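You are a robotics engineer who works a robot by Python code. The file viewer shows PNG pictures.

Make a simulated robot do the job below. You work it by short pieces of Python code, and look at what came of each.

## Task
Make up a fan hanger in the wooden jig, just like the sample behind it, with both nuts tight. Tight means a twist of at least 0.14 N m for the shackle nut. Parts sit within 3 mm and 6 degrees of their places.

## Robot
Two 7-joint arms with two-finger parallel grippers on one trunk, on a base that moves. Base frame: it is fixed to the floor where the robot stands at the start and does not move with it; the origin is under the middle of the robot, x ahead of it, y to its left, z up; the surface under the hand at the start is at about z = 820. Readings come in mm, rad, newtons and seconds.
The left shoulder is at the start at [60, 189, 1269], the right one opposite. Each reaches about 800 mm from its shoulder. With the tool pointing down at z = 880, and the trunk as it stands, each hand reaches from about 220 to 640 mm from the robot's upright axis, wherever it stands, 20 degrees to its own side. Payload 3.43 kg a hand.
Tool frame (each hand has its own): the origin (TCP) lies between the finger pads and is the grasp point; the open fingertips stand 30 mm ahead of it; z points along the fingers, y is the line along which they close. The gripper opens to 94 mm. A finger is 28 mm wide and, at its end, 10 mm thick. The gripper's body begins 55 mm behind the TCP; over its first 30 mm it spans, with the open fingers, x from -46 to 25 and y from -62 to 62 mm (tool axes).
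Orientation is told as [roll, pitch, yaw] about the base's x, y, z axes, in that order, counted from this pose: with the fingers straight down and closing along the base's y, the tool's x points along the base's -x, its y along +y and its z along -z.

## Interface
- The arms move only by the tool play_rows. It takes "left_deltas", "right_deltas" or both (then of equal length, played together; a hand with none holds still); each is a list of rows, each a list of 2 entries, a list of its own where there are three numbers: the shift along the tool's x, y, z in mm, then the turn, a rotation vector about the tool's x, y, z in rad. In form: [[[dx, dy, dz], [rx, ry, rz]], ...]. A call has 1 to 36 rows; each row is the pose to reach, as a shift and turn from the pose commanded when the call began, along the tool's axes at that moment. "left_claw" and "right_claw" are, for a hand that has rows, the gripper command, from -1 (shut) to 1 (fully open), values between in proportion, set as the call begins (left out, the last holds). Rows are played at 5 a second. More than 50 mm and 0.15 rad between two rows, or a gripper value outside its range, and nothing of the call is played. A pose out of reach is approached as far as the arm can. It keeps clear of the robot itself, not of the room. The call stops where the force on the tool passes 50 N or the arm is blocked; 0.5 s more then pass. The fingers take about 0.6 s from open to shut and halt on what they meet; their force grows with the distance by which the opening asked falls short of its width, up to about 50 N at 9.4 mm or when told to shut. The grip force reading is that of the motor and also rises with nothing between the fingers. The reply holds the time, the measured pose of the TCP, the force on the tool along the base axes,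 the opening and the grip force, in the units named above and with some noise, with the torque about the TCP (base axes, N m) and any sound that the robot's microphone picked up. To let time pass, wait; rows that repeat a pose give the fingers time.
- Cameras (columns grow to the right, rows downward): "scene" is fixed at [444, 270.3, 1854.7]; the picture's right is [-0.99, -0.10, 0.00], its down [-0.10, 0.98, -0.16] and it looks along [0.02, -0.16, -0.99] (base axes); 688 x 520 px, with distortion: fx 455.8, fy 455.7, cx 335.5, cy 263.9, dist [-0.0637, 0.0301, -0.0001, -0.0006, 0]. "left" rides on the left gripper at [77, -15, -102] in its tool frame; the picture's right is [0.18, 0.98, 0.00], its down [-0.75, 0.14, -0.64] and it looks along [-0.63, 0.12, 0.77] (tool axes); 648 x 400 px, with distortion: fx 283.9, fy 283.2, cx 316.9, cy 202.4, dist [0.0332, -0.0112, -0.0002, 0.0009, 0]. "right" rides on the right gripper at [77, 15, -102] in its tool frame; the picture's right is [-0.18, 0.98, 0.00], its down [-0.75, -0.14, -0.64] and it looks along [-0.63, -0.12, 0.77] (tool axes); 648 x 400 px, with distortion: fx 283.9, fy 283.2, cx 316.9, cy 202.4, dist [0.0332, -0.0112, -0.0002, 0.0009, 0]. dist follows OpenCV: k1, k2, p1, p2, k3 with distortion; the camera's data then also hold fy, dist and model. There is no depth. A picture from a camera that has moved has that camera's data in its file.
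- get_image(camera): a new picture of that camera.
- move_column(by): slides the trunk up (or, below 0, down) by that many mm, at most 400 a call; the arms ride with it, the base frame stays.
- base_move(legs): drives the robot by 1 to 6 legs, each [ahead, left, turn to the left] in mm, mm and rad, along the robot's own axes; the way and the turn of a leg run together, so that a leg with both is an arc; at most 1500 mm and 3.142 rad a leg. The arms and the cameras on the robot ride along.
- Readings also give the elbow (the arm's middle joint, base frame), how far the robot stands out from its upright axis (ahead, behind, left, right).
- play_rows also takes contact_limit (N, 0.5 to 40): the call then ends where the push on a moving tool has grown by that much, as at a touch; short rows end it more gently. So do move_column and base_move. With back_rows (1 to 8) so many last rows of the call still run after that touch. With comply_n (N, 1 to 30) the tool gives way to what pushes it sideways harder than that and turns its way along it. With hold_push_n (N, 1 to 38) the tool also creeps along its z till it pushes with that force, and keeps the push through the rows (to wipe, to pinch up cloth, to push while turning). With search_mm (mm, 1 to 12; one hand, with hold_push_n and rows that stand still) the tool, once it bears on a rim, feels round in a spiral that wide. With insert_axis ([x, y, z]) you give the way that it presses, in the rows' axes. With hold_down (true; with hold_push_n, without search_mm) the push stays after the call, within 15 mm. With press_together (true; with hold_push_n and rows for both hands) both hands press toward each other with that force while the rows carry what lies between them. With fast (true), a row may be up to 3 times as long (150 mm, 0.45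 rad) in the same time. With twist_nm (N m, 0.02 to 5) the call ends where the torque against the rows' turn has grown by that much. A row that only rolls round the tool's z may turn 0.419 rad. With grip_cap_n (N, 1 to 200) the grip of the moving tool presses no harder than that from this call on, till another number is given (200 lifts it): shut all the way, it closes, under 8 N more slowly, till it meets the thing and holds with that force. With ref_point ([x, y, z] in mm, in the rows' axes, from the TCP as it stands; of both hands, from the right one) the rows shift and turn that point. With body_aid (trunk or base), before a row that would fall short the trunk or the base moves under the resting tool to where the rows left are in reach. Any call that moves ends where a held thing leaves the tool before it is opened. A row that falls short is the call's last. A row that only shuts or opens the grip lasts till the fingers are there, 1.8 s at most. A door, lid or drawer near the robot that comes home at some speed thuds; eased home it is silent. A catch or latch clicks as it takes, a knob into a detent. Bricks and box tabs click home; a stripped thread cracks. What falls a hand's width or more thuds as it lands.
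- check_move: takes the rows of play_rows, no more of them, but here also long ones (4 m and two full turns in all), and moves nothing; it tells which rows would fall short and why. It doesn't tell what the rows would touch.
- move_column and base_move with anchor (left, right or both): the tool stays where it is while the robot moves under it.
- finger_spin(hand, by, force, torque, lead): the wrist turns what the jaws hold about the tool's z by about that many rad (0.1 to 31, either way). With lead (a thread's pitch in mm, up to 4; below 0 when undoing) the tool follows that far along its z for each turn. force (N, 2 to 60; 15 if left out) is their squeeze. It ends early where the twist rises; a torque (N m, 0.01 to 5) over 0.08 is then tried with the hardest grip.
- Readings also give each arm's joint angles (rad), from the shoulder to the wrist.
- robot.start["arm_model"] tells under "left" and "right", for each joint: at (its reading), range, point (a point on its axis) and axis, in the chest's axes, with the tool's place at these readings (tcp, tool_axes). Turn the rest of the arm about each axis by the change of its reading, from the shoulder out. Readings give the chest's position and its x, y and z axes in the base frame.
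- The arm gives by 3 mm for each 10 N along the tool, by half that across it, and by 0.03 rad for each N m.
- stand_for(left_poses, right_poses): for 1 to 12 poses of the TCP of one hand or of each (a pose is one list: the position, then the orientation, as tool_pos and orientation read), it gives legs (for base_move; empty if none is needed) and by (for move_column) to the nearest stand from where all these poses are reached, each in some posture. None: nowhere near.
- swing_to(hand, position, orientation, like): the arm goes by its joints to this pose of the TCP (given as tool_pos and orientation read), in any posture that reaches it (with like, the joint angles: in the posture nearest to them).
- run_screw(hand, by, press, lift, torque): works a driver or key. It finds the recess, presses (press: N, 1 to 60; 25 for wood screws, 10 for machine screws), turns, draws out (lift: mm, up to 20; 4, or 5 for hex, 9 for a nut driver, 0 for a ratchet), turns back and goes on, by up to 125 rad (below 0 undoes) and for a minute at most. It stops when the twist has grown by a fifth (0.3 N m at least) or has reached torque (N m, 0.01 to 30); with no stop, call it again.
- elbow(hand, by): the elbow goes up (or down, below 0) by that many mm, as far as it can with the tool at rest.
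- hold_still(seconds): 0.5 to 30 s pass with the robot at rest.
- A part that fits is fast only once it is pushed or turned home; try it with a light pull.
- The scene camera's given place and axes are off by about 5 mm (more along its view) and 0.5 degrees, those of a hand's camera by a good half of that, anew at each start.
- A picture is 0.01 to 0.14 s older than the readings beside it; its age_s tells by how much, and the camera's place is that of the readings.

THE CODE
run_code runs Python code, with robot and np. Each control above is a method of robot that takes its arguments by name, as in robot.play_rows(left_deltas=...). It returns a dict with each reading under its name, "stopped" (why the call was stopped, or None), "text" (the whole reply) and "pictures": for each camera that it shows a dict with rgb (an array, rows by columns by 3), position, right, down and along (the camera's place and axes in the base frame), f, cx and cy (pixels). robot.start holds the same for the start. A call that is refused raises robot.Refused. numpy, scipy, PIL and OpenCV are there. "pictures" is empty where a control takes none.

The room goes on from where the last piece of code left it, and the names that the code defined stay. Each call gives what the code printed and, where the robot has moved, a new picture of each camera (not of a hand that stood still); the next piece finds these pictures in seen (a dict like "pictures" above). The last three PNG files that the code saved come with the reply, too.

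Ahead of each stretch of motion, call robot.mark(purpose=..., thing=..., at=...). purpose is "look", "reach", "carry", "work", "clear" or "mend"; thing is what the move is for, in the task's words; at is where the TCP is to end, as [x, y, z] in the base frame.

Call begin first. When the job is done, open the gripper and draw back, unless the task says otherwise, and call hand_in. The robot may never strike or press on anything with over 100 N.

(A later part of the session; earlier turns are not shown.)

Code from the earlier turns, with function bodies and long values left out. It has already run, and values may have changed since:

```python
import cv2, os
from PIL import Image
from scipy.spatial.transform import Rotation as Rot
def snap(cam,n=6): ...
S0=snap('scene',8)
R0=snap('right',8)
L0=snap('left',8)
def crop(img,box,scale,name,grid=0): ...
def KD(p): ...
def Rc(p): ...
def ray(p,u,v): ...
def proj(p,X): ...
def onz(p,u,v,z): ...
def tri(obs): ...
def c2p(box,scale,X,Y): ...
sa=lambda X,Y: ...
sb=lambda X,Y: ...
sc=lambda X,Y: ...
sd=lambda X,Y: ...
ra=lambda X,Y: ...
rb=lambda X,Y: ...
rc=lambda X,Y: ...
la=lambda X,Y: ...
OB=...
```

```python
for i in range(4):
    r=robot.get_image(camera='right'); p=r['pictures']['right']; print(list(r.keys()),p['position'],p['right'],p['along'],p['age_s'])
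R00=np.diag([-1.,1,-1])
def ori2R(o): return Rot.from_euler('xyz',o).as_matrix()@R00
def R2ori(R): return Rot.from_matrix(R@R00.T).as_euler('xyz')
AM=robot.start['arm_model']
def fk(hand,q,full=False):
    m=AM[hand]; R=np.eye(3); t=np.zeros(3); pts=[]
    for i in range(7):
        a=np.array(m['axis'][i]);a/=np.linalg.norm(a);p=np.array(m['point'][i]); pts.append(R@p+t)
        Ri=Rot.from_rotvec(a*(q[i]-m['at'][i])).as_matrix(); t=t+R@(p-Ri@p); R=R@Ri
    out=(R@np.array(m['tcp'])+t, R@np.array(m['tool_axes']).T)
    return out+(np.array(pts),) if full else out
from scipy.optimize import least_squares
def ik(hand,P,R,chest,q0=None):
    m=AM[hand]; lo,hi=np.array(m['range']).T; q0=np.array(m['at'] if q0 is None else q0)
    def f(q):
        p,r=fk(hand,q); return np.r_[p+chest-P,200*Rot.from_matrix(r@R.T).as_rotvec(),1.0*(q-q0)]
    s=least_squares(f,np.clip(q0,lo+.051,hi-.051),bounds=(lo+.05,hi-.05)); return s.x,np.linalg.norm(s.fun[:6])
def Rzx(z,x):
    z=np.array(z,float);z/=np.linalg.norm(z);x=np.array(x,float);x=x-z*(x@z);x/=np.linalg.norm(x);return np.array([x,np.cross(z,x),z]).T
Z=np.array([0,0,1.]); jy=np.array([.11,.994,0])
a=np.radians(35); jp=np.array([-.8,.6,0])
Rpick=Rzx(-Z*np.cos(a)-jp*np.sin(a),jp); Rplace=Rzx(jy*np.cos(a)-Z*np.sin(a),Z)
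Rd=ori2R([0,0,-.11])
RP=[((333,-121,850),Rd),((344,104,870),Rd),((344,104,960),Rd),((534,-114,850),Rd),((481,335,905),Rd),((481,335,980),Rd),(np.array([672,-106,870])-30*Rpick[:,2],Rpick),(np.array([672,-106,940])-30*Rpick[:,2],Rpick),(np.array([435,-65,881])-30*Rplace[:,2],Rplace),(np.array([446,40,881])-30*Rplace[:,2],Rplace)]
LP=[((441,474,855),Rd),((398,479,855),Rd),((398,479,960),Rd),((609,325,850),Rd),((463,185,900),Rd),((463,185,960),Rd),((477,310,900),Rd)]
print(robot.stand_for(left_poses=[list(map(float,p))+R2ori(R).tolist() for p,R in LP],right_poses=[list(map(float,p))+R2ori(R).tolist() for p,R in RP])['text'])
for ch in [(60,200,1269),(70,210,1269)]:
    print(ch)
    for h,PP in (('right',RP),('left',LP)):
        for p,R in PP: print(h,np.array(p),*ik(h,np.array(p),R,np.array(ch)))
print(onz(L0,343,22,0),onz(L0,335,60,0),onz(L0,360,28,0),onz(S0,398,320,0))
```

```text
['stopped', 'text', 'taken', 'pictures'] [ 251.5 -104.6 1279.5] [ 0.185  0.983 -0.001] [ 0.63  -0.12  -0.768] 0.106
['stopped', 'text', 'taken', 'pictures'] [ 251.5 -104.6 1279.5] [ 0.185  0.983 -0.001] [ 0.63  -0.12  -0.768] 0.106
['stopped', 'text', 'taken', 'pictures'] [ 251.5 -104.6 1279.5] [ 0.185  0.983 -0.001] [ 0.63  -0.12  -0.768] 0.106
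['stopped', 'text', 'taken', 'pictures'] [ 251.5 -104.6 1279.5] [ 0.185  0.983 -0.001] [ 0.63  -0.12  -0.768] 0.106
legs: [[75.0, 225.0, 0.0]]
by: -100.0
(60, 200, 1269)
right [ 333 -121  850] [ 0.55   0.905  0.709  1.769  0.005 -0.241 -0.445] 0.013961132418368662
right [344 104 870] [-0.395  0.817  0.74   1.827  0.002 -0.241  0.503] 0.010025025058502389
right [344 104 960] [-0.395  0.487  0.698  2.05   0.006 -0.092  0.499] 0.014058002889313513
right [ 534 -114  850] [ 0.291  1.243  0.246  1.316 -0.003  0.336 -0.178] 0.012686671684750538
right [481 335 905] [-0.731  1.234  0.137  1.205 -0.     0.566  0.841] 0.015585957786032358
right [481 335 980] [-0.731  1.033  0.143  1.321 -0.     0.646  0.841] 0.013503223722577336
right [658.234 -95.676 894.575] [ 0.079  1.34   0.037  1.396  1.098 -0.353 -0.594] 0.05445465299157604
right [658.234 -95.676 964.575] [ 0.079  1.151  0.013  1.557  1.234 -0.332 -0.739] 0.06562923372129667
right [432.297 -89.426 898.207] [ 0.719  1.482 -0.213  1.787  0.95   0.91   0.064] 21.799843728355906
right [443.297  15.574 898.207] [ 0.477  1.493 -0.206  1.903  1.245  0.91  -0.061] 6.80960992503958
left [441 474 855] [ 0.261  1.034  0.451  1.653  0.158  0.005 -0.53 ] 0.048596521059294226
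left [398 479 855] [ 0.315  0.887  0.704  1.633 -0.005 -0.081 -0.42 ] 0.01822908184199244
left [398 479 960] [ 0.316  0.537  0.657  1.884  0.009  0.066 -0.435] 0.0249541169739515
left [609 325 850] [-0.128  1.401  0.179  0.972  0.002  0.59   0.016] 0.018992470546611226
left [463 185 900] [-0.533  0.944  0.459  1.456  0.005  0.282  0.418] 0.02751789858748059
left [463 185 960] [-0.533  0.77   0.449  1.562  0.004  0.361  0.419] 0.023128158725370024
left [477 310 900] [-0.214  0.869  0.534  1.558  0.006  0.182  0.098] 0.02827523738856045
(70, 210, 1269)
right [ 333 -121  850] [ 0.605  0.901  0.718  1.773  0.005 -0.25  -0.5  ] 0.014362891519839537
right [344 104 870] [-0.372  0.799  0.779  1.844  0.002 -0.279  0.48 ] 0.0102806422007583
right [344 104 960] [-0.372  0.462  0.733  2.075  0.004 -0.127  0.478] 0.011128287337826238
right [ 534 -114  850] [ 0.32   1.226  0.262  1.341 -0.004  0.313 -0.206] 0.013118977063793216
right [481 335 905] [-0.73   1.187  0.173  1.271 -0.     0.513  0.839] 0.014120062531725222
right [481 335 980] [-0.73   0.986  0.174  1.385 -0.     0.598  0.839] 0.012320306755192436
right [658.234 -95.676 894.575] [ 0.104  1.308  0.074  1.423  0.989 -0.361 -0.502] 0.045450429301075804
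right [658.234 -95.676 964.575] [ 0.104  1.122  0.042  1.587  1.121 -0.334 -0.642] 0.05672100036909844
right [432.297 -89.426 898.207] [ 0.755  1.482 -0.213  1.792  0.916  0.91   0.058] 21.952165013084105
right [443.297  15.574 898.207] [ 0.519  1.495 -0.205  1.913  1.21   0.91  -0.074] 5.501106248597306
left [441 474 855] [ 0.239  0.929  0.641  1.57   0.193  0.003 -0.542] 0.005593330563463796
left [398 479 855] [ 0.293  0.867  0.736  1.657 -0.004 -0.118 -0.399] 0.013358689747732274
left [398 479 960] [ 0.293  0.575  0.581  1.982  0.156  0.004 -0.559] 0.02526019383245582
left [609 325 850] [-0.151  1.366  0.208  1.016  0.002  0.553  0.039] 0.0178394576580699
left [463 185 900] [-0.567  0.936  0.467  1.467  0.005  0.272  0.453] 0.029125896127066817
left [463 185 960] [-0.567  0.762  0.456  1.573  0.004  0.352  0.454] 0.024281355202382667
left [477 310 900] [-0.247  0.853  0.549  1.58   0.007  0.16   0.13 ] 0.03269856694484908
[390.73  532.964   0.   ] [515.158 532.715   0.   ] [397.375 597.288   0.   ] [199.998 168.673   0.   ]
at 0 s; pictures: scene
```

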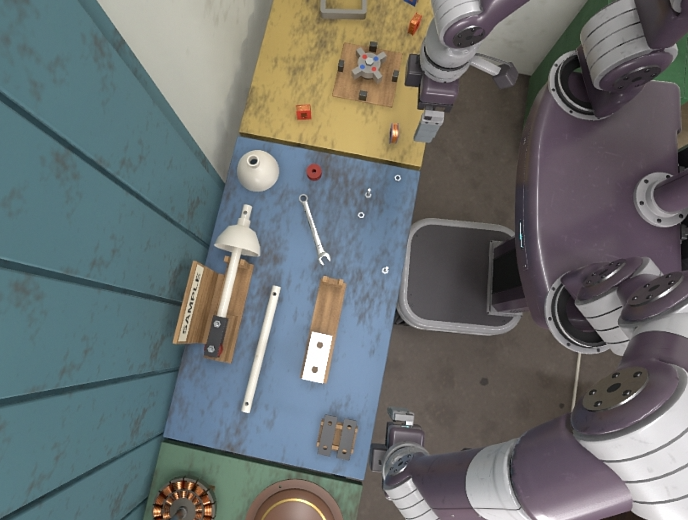

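```python
VIEWS={'R0':R0,'L0':L0}
R0['hand']='right';L0['hand']='left'
for p in (R0,L0):
    p['tp']=np.array(robot.start[p['hand']+'_tool_pos']);p['to']=np.array(robot.start[p['hand']+'_orientation'])
robot.mark(purpose='reach',thing='first bolt',at=[399,80,1178])
last=robot.base_move(legs=[[70,200,0]])
print(last['text'])
def view(name,hand,n=6):
    p=snap(hand,n);p['hand']=hand;p['tp']=np.array(last[hand+'_tool_pos']);p['to']=np.array(last[hand+'_orientation']);p['gap']=last[hand+'_finger_gap'];VIEWS[name]=p;return p
R1=view('R1','right');L1=view('L1','left')
for k,p in VIEWS.items():
    Rt=ori2R(p['to']); print(k,Rt.T@(p['position']-p['tp']),(Rt.T@Rc(p)).T.round(4).tolist())
```

```text
time_s: 2.1
left_tool_pos: [398.4, 629.6, 1087.8]
left_orientation: [-0.002, 0.004, -0.004]
left_ft_force: [-0.1, -0.7, -0.2]
left_ft_torque: [-0.02, 0.01, 0.0]
left_finger_gap: 94.0
left_grip_force: 0.0
left_joint angles: [0.735, 0.354, 0.405, 1.845, 0.0, 0.539, -0.735]
left_elbow: [268.9, 516.2, 1511.9]
right_tool_pos: [398.1, 83.1, 1179.3]
right_orientation: [-0.003, 0.002, -0.004]
right_ft_force: [0.2, -0.8, 0.5]
right_ft_torque: [0.0, -0.02, -0.01]
right_finger_gap: 94.0
right_grip_force: 0.1
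right_joint angles: [-0.251, 0.028, 0.236, 2.194, -0.002, 0.686, 0.253]
right_elbow: [205.1, 30.4, 1570.3]
trunk travel left (down, up): [-841.0, 149.0]
robot x, y, heading: [71.7, 198.5, -0.006]
stands out: [382.0, 251.0, 492.0, 266.0]
chest position: [71.3, 203.4, 1269.0]
chest axes: [[1.0, -0.0029, -0.0015], [0.0029, 1.0, -0.002], [0.0015, 0.002, 1.0]]
R0 [  77.802   15.1   -100.845] [[-0.1852, 0.9827, 0.001], [-0.7531, -0.1412, -0.6426], [-0.6313, -0.1197, 0.7662]]
L0 [  78.095  -15.782 -102.357] [[0.1839, 0.9829, -0.0], [-0.7514, 0.1406, -0.6447], [-0.6337, 0.1186, 0.7645]]
R1 [  76.959   13.891 -100.588] [[-0.1814, 0.9834, 0.0008], [-0.7537, -0.1385, -0.6425], [-0.6317, -0.1172, 0.7663]]
L1 [  78.655  -14.118 -102.258] [[0.1847, 0.9828, 0.0012], [-0.7523, 0.1422, -0.6433], [-0.6324, 0.118, 0.7656]]
at 2 s; pictures: scene, right, left
```

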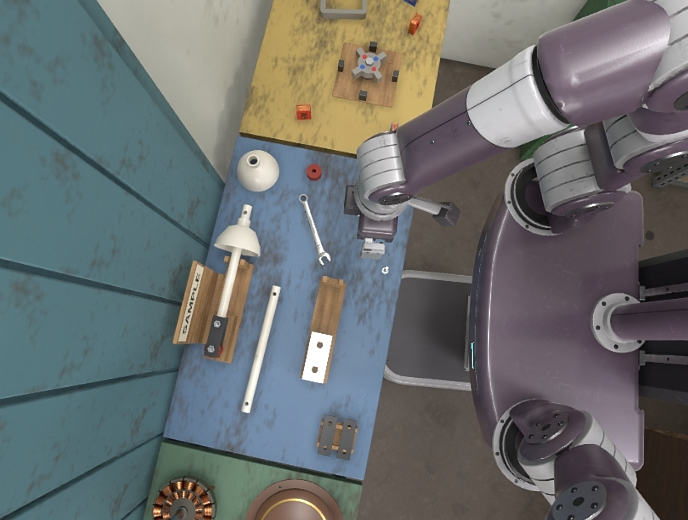

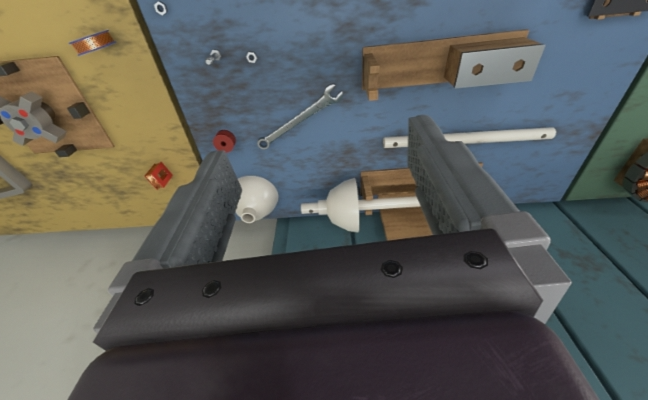

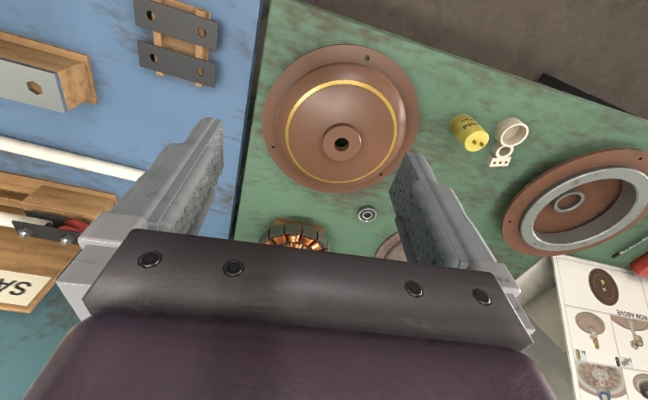

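```python
for k,p in VIEWS.items(): print(k,p['position'],p['right'],p['along'],p['age_s'])
print(np.linalg.norm(R0['position']-L0['position']),np.linalg.norm(R1['position']-L1['position']))
print(seen['right']['position'],seen['left']['position'])
def planeimg(p,O,ex,ey,w,h,res):
    # picture of the plane through O; columns along ex, rows along ey; w,h in mm
    a=(np.arange(int(round(w/res)))+.5)*res-w/2;b=(np.arange(int(round(h/res)))+.5)*res-h/2
    A,B=np.meshgrid(a,b);X=np.array(O,float)+A[...,None]*np.array(ex)+B[...,None]*np.array(ey)
    uv=fproj(p,X).astype(np.float32)
    return cv2.remap(p['rgb'],uv[...,0],uv[...,1],cv2.INTER_CUBIC)
def fproj(p,X):
    Y=(np.array(X,float)-p['position'])@Rc(p);z=np.maximum(Y[...,2],1e-3);x=Y[...,0]/z;y=Y[...,1]/z
    k1,k2,p1,p2,k3=p['dist'];r2=np.minimum(x*x+y*y,3.);c=1+k1*r2+k2*r2*r2
    return np.stack([p['cx']+p['f']*(x*c+2*p1*x*y+p2*(r2+2*x*x)),p['cy']+p['fy']*(y*c+p1*(r2+2*y*y)+2*p2*x*y)],-1)
def ortho(p,O,w,h=None,res=0.1): # columns +y, rows +x
    return planeimg(p,O,[0,1,0],[1,0,0],w,h or w,res)
def save(im,name): Image.fromarray(im).save(name)
t=[ortho(R1,onz(R1,477,69,870),30,res=.08),ortho(R1,onz(R1,519,65,870),30,res=.08),ortho(R0,onz(*ra(1308,56),825),30,res=.08),ortho(R0,onz(*ra(404,544),825),30,res=.08)]
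save(np.hstack(t),'a.png')
crop(R1['rgb'],(220,110,440,245),6,'b.png',10)
crop(L1['rgb'],(0,0,230,310),4,'c.png',20)
```

```text
R0 [ 251.5 -104.6 1279.5] [ 0.185  0.983 -0.001] [ 0.63  -0.12  -0.768] 0.106
L0 [ 248.7  414.3 1192.1] [-0.183  0.983 -0.001] [ 0.631  0.116 -0.767] 0.129
R1 [ 321.4   97.6 1280. ] [ 0.185  0.983 -0.004] [ 0.63  -0.122 -0.767] 0.097
L1 [ 320.1  616.  1190.4] [-0.181  0.984 -0.002] [ 0.63   0.114 -0.768] 0.121
526.2165048722817 526.0878348717066
[ 321.4   97.6 1280. ] [ 320.1  616.  1190.4]
at 2 s; pictures: a.png, b.png, c.png
```

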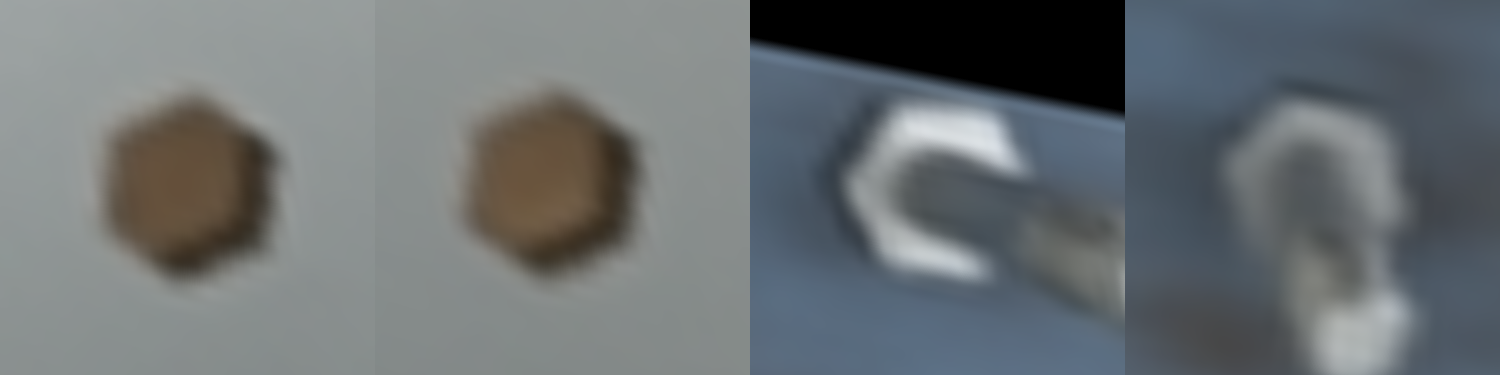

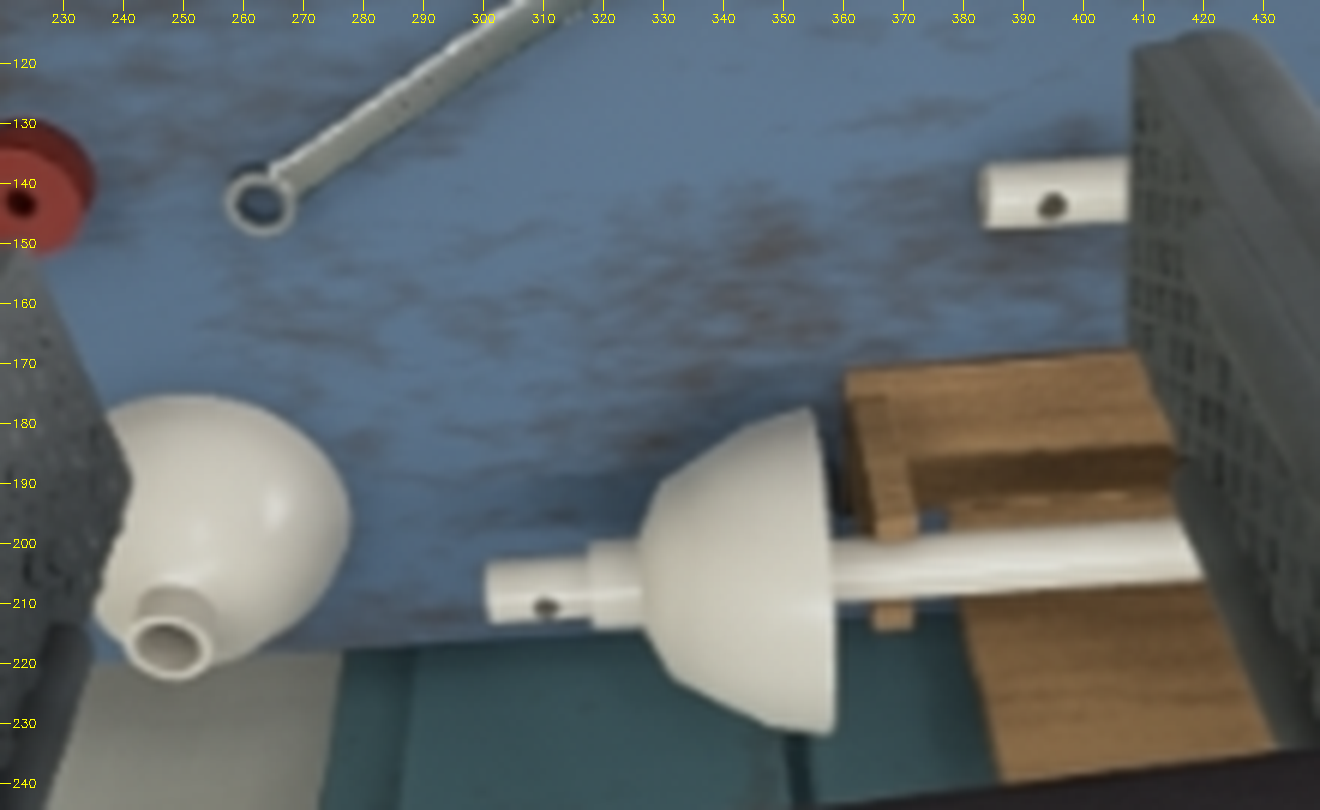

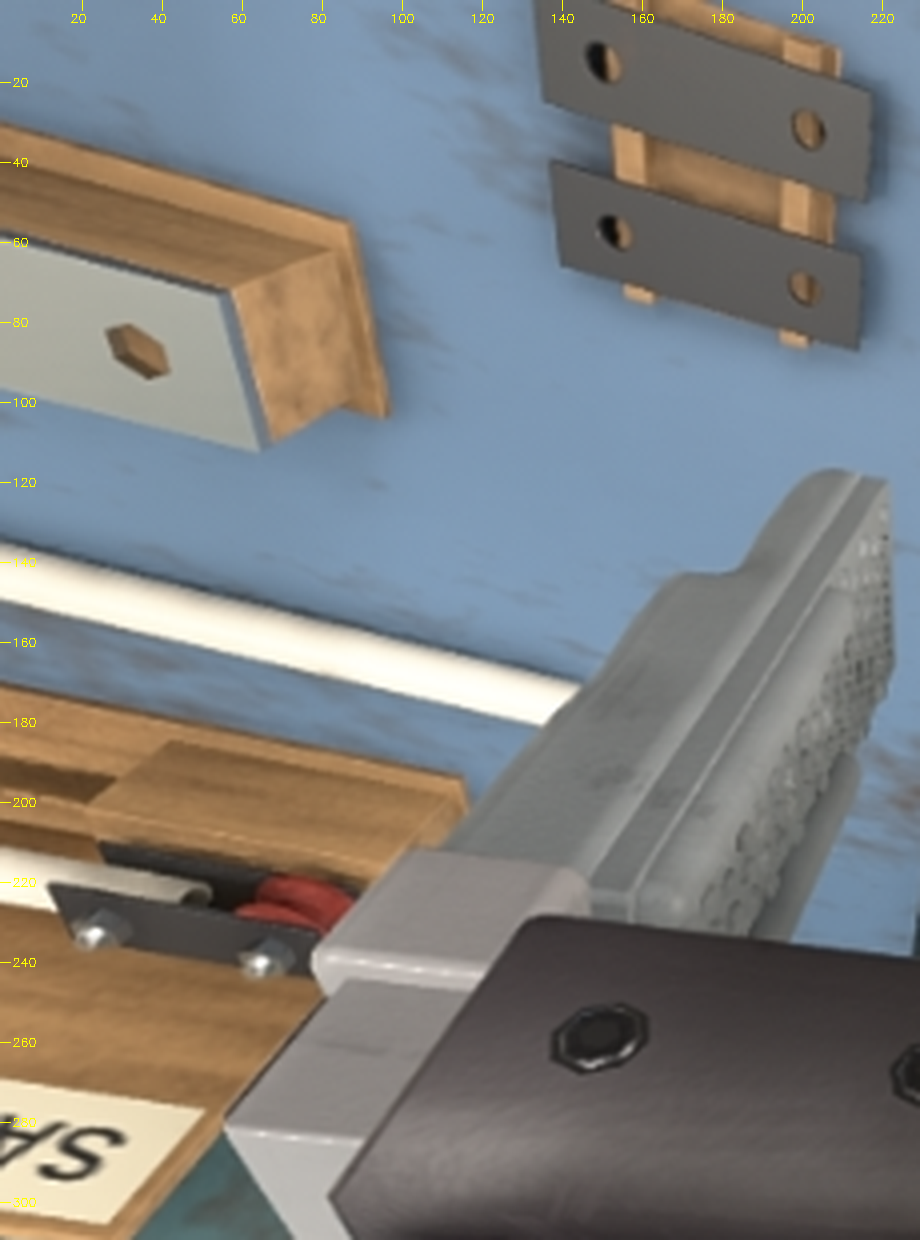

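```python
from scipy.interpolate import PchipInterpolator
from scipy.ndimage import gaussian_filter1d
def mk(s):
    al=np.array([-0.6312,-0.118*s,0.7665]);al/=np.linalg.norm(al);ri=np.array([-0.1838*s,0.983,0]);ri-=al*(ri@al);ri/=np.linalg.norm(ri)
    return np.array([77.3,14.5*s,-101.6]),np.array([ri,np.cross(al,ri),al]).T
MN={'right':mk(1),'left':mk(-1)}
def toolof(p,hand=None):
    t,Rm=MN[hand or p['hand']];R=Rc(p)@Rm.T;return p['position']-R@t,R
def pose(hand):
    return toolof(robot.get_image(camera=hand)['pictures'][hand],hand)
LOG={'right':[],'left':[]}
def claw(g): return float(np.clip(g/47-1,-1,1))
def path(P0,R0_,wps,v=160,w=0.55,blend=12,nmin=2,n=None):
    Ps=np.array([P0]+[np.array(a,float) for a,b in wps]);Rs=[R0_]+[b for a,b in wps]
    rv=np.array([Rot.from_matrix(R0_.T@R).as_rotvec() for R in Rs])
    T=np.maximum(np.linalg.norm(np.diff(Ps,axis=0),axis=1)/v,np.linalg.norm(np.diff(rv,axis=0),axis=1)/w)+1e-6
    t=np.r_[0,np.cumsum(T)];tt=np.linspace(0,t[-1],600);X=np.c_[Ps,rv];D=np.array([np.interp(tt,t,X[:,i]) for i in range(6)]).T
    if len(wps)>1 and blend:
        sg=min(blend/v/(tt[1]),60);E=np.r_[2*D[0]-D[:0:-1],D,2*D[-1]-D[-2::-1]];D=gaussian_filter1d(E,sg,axis=0)[599:1199]
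    n=n or int(np.clip(np.ceil(t[-1]*5),nmin,36));s=np.arange(1,n+1)/n;s=s-0.3*np.sin(2*np.pi*s)/(2*np.pi)
    Q=np.array([np.interp(s*t[-1],tt,D[:,i]) for i in range(6)]).T
    return [[(R0_.T@(q[:3]-P0)).tolist(),q[3:].tolist()] for q in Q]
def report(hand):
    P,R=pose(hand);LOG[hand].append((P,R,np.array(last[hand+'_tool_pos']),ori2R(last[hand+'_orientation'])))
    print(hand,'t',last['time_s'],'P',P.round(2),'ori',R2ori(R).round(4),'F',last[hand+'_ft_force'],'T',last[hand+'_ft_torque'],'gap',last[hand+'_finger_gap'],last[hand+'_grip_force'],'stop',last['stopped'])
    ex=[l for l in last['text'].split('\n') if not l.startswith(('left_','right_','time_s','trunk','robot x','stands','chest'))]
    if ex: print(ex)
    return P,R
def go(hand,wps,gap=None,v=160,w=0.55,blend=12,nmin=2,hold=0,**kw):
    global last
    P0,R_=pose(hand);rows=path(P0,R_,wps,v,w,blend,nmin);rows+=[rows[-1]]*hold
    a={hand+'_deltas':rows}
    if gap is not None:a[hand+'_claw']=claw(gap)
    last=robot.play_rows(**a,**kw);return report(hand)
def yawR(deg): return ori2R([0,0,np.radians(deg)])
def mark(p,t,at): robot.mark(purpose=p,thing=t,at=[float(round(x,1)) for x in at])
print(pose('right'))
mark('reach','first bolt',[346,104,985])
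go('right',[([346,104,985],yawR(25))],gap=32)
R2=view('R2','right')
```

```text
(array([ 398.498,   82.585, 1178.321]), array([[-1.   ,  0.002, -0.002],
       [ 0.002,  1.   , -0.004],
       [ 0.002, -0.004, -1.   ]]))
right t 4.7 P [345.11 102.79 986.72] ori [0.008 0.002 0.433] F [-0.8, -0.4, -0.1] T [-0.01, 0.0, 0.02] gap 32.0 0.0 stop None
["right joints allow a turn about the tool's z of: [5.76, -5.76]"]
at 5 s; pictures: scene, right
```

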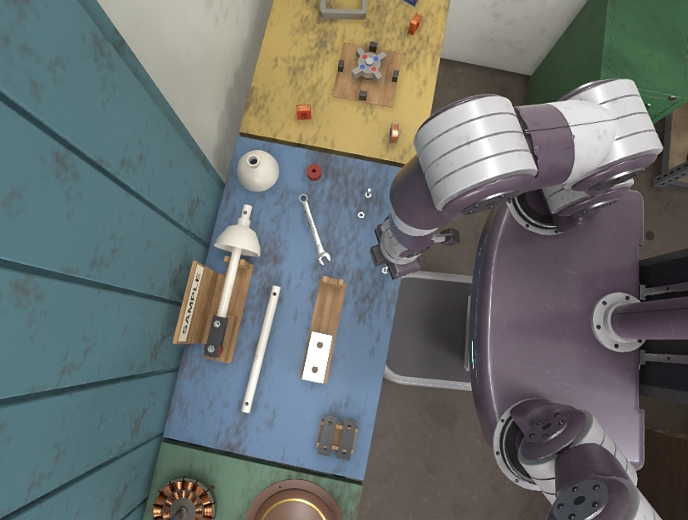

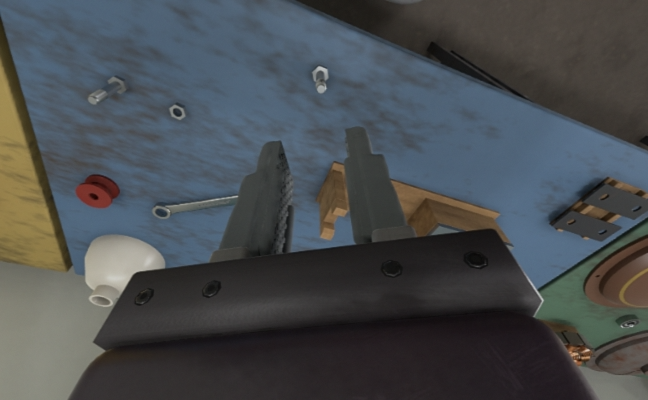

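```python
S0['hand']='scene';VIEWS['S0']=S0
CAL={'right':np.zeros(6),'left':np.zeros(6),'scene':np.zeros(6),'zb':820.}
DV={}
def cor(p,cal=None,dv=None):
    c=(cal or CAL)[p['hand']];q=dict(p);R=Rc(p)
    if p['hand']=='scene': Rt=np.eye(3)
    else: Rt=toolof(p)[1]
    pos=p['position']+Rt@c[:3];R=Rot.from_rotvec(Rt@c[3:]).as_matrix()@R
    if dv is not None: pos=pos+dv[:3];R=Rot.from_rotvec(dv[3:]).as_matrix()@R
    q['position']=pos;q['right'],q['down'],q['along']=R.T;return q
def box(c,d,l,w,z0,z1):
    d=np.array([d[0],d[1],0.]);d/=np.linalg.norm(d);n=np.array([d[1],-d[0],0])
    return np.array([[c[0],c[1],z]+a*l/2*d+b*w/2*n for a in(-1,1) for b in(-1,1) for z in(z0,z1)])
OBJ=[box((470,250),jy,240,75,815,890),box((605,305),(.13,1),300,40,815,842),box((420,476),jy,105,105,815,845),box((730,175),jy,380,190,815,1000),box((672,-106),jy,115,115,815,890),box((534,-114),jy,55,55,815,845),box((399,-72),jy,30,30,815,865),box((344,104),jy,30,30,815,865),box((333,-121),jy,30,30,815,830),box((411,-20),jy,30,30,815,830),box((520,20),(-.45,1),190,40,815,830)]
BENCH=np.array([onz(*sc(*c),818) for c in [(285,40),(895,152),(700,1205),(30,1060)]])
def gmask(p):
    m=np.full(p['rgb'].shape[:2],255,np.uint8)
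    if p['hand']=='scene': return m
    P,R=toolof(p);g=p.get('gap',94)/2
    for s in(-1,1):
        pts=np.array([[x,s*y,z] for x in(-17,17) for y,z in[(g-4,34),(g+15,34),(g-4,-55),(g+30,-55)]])
        cv2.fillConvexPoly(m,cv2.convexHull(fproj(p,P+pts@R.T).astype(np.int32)),0)
    pl=np.array([[128,268],[500,224],[550,300],[610,400],[60,400]])
    if p['hand']=='left':pl=np.array([[128,224],[500,268],[580,400],[20,400],[80,300]])
    cv2.fillConvexPoly(m,pl,0);return m
GX,GY=np.meshgrid(np.arange(280,780.),np.arange(-180,580.),indexing='ij')
def benchimg(p):
    q=cor(p);m=gmask(p)
    for b in OBJ:
        if (((b-q['position'])@q['along'])>20).all(): cv2.fillConvexPoly(m,cv2.convexHull(np.clip(fproj(q,b),-5000,5000).astype(np.int32)),0)
    X=np.stack([GX,GY,GX*0+CAL['zb']],-1);uv=fproj(q,X).astype(np.float32)
    g=np.log(p['rgb'][...,2].astype(np.float32)+10)
    im=cv2.remap(g,uv[...,0],uv[...,1],cv2.INTER_CUBIC);mm=cv2.remap(m,uv[...,0],uv[...,1],cv2.INTER_NEAREST)
    bm=np.zeros_like(mm);cv2.fillConvexPoly(bm,np.c_[BENCH[:,1]+180,BENCH[:,0]-280].astype(np.int32),255)
    mm=((mm>0)&(bm>0)).astype(np.float32)
    gb=lambda s:cv2.GaussianBlur(im*mm,(0,0),s)/(cv2.GaussianBlur(mm,(0,0),s)+1e-6)
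    return ((gb(1.3)-gb(7))*mm).astype(np.float32),mm,q
def match(names,rad=10,h=14):
    B={k:benchimg(VIEWS[k]) for k in names};T=[]
    for i in range(30,470,20):
        for j in range(30,730,20):
            ok=[k for k in names if B[k][1][i-h:i+h+1,j-h:j+h+1].mean()>.97]
            if len(ok)<2:continue
            X=np.array([GX[i,j],GY[i,j],CAL['zb']]);ok.sort(key=lambda k:np.linalg.norm(B[k][2]['position']-X))
            t=B[ok[0]][0][i-h:i+h+1,j-h:j+h+1]
            if t.std()<0.02:continue
            tr=[(ok[0],fproj(B[ok[0]][2],X))]
            for k in ok[1:]:
                s=cv2.matchTemplate(B[k][0][i-h-rad:i+h+rad+1,j-h-rad:j+h+rad+1],t,cv2.TM_CCOEFF_NORMED);a,b=np.unravel_index(s.argmax(),s.shape)
                if s[a,b]<.85 or min(a,b)<1 or max(a,b)>=2*rad:continue
                g=np.array([s[a+1,b]-s[a-1,b],s[a,b+1]-s[a,b-1]])/2;c=(s[a+1,b+1]+s[a-1,b-1]-s[a+1,b-1]-s[a-1,b+1])/4
                d=-np.linalg.solve([[s[a+1,b]+s[a-1,b]-2*s[a,b],c],[c,s[a,b+1]+s[a,b-1]-2*s[a,b]]],g)
                if abs(d).max()>1:continue
                tr.append((k,fproj(B[k][2],X+[a-rad+d[0],b-rad+d[1],0])))
            if len(tr)>1:T.append(tr)
    return T
def ba(T,names,sp=0.25,sr=0.0006):
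    global DV
    idx={k:[] for k in names};uv={k:[] for k in names}
    for n,tr in enumerate(T):
        for k,u in tr:idx[k].append(n);uv[k].append(u)
    names=[k for k in names if idx[k]];D={}
    for k in names:
        K,Dd=KD(VIEWS[k]);x=cv2.undistortPointsIter(np.array(uv[k])[:,None],K,Dd,None,None,(3,50,1e-9))[:,0];D[k]=np.c_[x,np.ones(len(x))]
    def un(x): return {'right':x[:6],'left':x[6:12],'scene':x[12:18],'zb':820+x[18]},{k:x[19+6*i:25+6*i] for i,k in enumerate(names)}
    sig=np.r_[[2]*3,[.004]*3,[2]*3,[.004]*3,[4,4,8],[.008]*3,10,([sp]*3+[sr]*3)*len(names)]
    def f(y):
        cal,dv=un(y*sig);S=np.zeros((len(T),2));W=np.zeros(len(T));o=[]
        for k in names:
            q=cor(VIEWS[k],cal,dv[k]);d=D[k]@Rc(q).T;t=(cal['zb']-q['position'][2])/d[:,2];X=(q['position']+d*t[:,None])[:,:2]
            w=1/(0.1+0.15*t/q['f']*np.linalg.norm(d,axis=1)/abs(d[:,2]));np.add.at(S,idx[k],X*w[:,None]**2);np.add.at(W,idx[k],w*w);o.append((k,X,w))
        M=S/W[:,None];r=np.concatenate([((X-M[idx[k]])*w[:,None]).ravel() for k,X,w in o]);r=r/np.sqrt(np.sqrt(1+(r/2)**2))
        return np.r_[r,y]
    s=least_squares(f,np.zeros(len(sig)));cal,DV=un(s.x*sig);CAL.update(cal);sdv=np.sqrt(np.diag(np.linalg.inv(s.jac.T@s.jac)))*sig
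    print(len(T),'tracks rms',s.fun[:-len(sig)].std().round(2),'zb',round(cal['zb'],2),sdv[18].round(2))
    for i,k in enumerate(['right','left','scene']):print(k,cal[k][:3],cal[k][3:]*1000,'sd',sdv[6*i:6*i+3],sdv[6*i+3:6*i+6]*1000)
    for k in names:print(k,len(idx[k]),DV[k][:3],DV[k][3:]*1000)
N=list(VIEWS);T=match(N,14);ba(T,N);T=match(N,5);ba(T,N)
```

```text
121 tracks rms 0.32 zb 816.7 1.5
right [ 2.085 -0.1   -0.68 ] [ 2.285 -3.886  4.265] sd [0.893 0.86  1.417] [0.706 1.247 1.537]
left [ 1.303  2.66  -0.057] [1.623 8.04  0.842] sd [1.036 1.056 1.415] [0.978 1.31  1.6  ]
scene [-3.232 -2.939 -8.678] [ 1.367  4.242 -7.742] sd [2.528 2.147 1.808] [2.081 2.492 1.626]
R0 67 [0.06  0.05  0.207] [ 0.11  -0.434  0.75 ]
L0 45 [ 0.064  0.195 -0.072] [0.389 0.037 0.169]
R1 89 [0.01  0.084 0.003] [ 0.129  0.011 -1.441]
L1 1 [-0.084 -0.153  0.073] [-0.425  0.145 -0.188]
R2 53 [-0.036 -0.164 -0.2  ] [-0.401  0.174  0.599]
S0 116 [-0.013 -0.011 -0.008] [ 0.008  0.024 -0.044]
127 tracks rms 0.18 zb 817.48 1.55
right [ 2.054  0.118 -0.936] [ 2.626 -3.576  4.022] sd [0.898 0.878 1.427] [0.733 1.295 1.728]
left [1.535 2.089 0.113] [1.153 7.362 0.178] sd [1.087 1.092 1.423] [1.035 1.536 1.843]
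scene [ -3.965  -1.661 -10.264] [-0.186  3.954 -7.421] sd [2.52  2.199 1.942] [2.175 2.474 1.816]
R0 66 [0.082 0.132 0.215] [ 0.308 -0.517  0.798]
L0 40 [-0.024  0.033 -0.002] [-0.026  0.166 -0.004]
R1 96 [-0.013  0.018 -0.08 ] [ 0.103  0.095 -1.365]
R2 57 [-0.03  -0.177 -0.122] [-0.567  0.104  0.48 ]
S0 123 [-0.015 -0.006 -0.01 ] [-0.001  0.022 -0.042]
at 5 s; pictures: none, as the robot has not moved
```

```python
def ov(p,box,scale,pts=[],lines=[],grid=10,q=None):
    im=crop(p['rgb'],box,scale,None,grid);q=q or cor(p)
    f=lambda X:((fproj(q,np.array(X))-box[:2]+.5)*scale)
    for X in pts: cv2.drawMarker(im,tuple(f(X).round().astype(int).tolist()),(255,0,0),cv2.MARKER_CROSS,9,1)
    for L in lines: cv2.polylines(im,[(f(L)*16).round().astype(np.int32)],False,(0,255,0),1,cv2.LINE_AA,4)
    return im
def fl(p):
    P,R=toolof(p);g=p['gap']/2
    return [P+np.array([[14,s*g,-10],[14,s*g,30],[-14,s*g,30],[-14,s*g,-10]])@R.T for s in(-1,1)],[P+R@np.array([0,s*g,30]) for s in(-1,1)]
def gam(im,g=.6): return (255*(im/255.)**g).astype(np.uint8)
l,pt=fl(R0);save(gam(np.hstack([ov(R0,(180,135,260,225),9,pt,l),ov(R0,(385,105,465,195),9,pt,l)])),'a.png')
l,pt=fl(R2);save(gam(ov(R2,(245,55,395,205),8,pt,l)),'b.png')
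l,pt=fl(L0);save(gam(np.hstack([ov(L0,(170,105,250,195),9,pt,l),ov(L0,(375,135,455,225),9,pt,l)]),.8),'c.png')
```

```text
Traceback (most recent call last):
  File "code10", line 12, in <module>
    l,pt=fl(R0);save(gam(np.hstack([ov(R0,(180,135,260,225),9,pt,l),ov(R0,(385,105,465,195),9,pt,l)])),'a.png')
         ~~^^^^
  File "code10", line 9, in fl
    P,R=toolof(p);g=p['gap']/2
                    ~^^^^^^^
KeyError: 'gap'
at 5 s; pictures: none, as the robot has not moved
```

```python
R0['gap']=L0['gap']=94
l,pt=fl(R0);save(gam(np.hstack([ov(R0,(180,135,260,225),9,pt,l),ov(R0,(385,105,465,195),9,pt,l)])),'a.png')
l,pt=fl(R2);save(gam(ov(R2,(245,55,395,205),8,pt,l)),'b.png')
l,pt=fl(L0);save(gam(np.hstack([ov(L0,(170,105,250,195),9,pt,l),ov(L0,(375,135,455,225),9,pt,l)]),.8),'c.png')
```

```text
at 5 s; pictures: a.png, b.png, c.png
```

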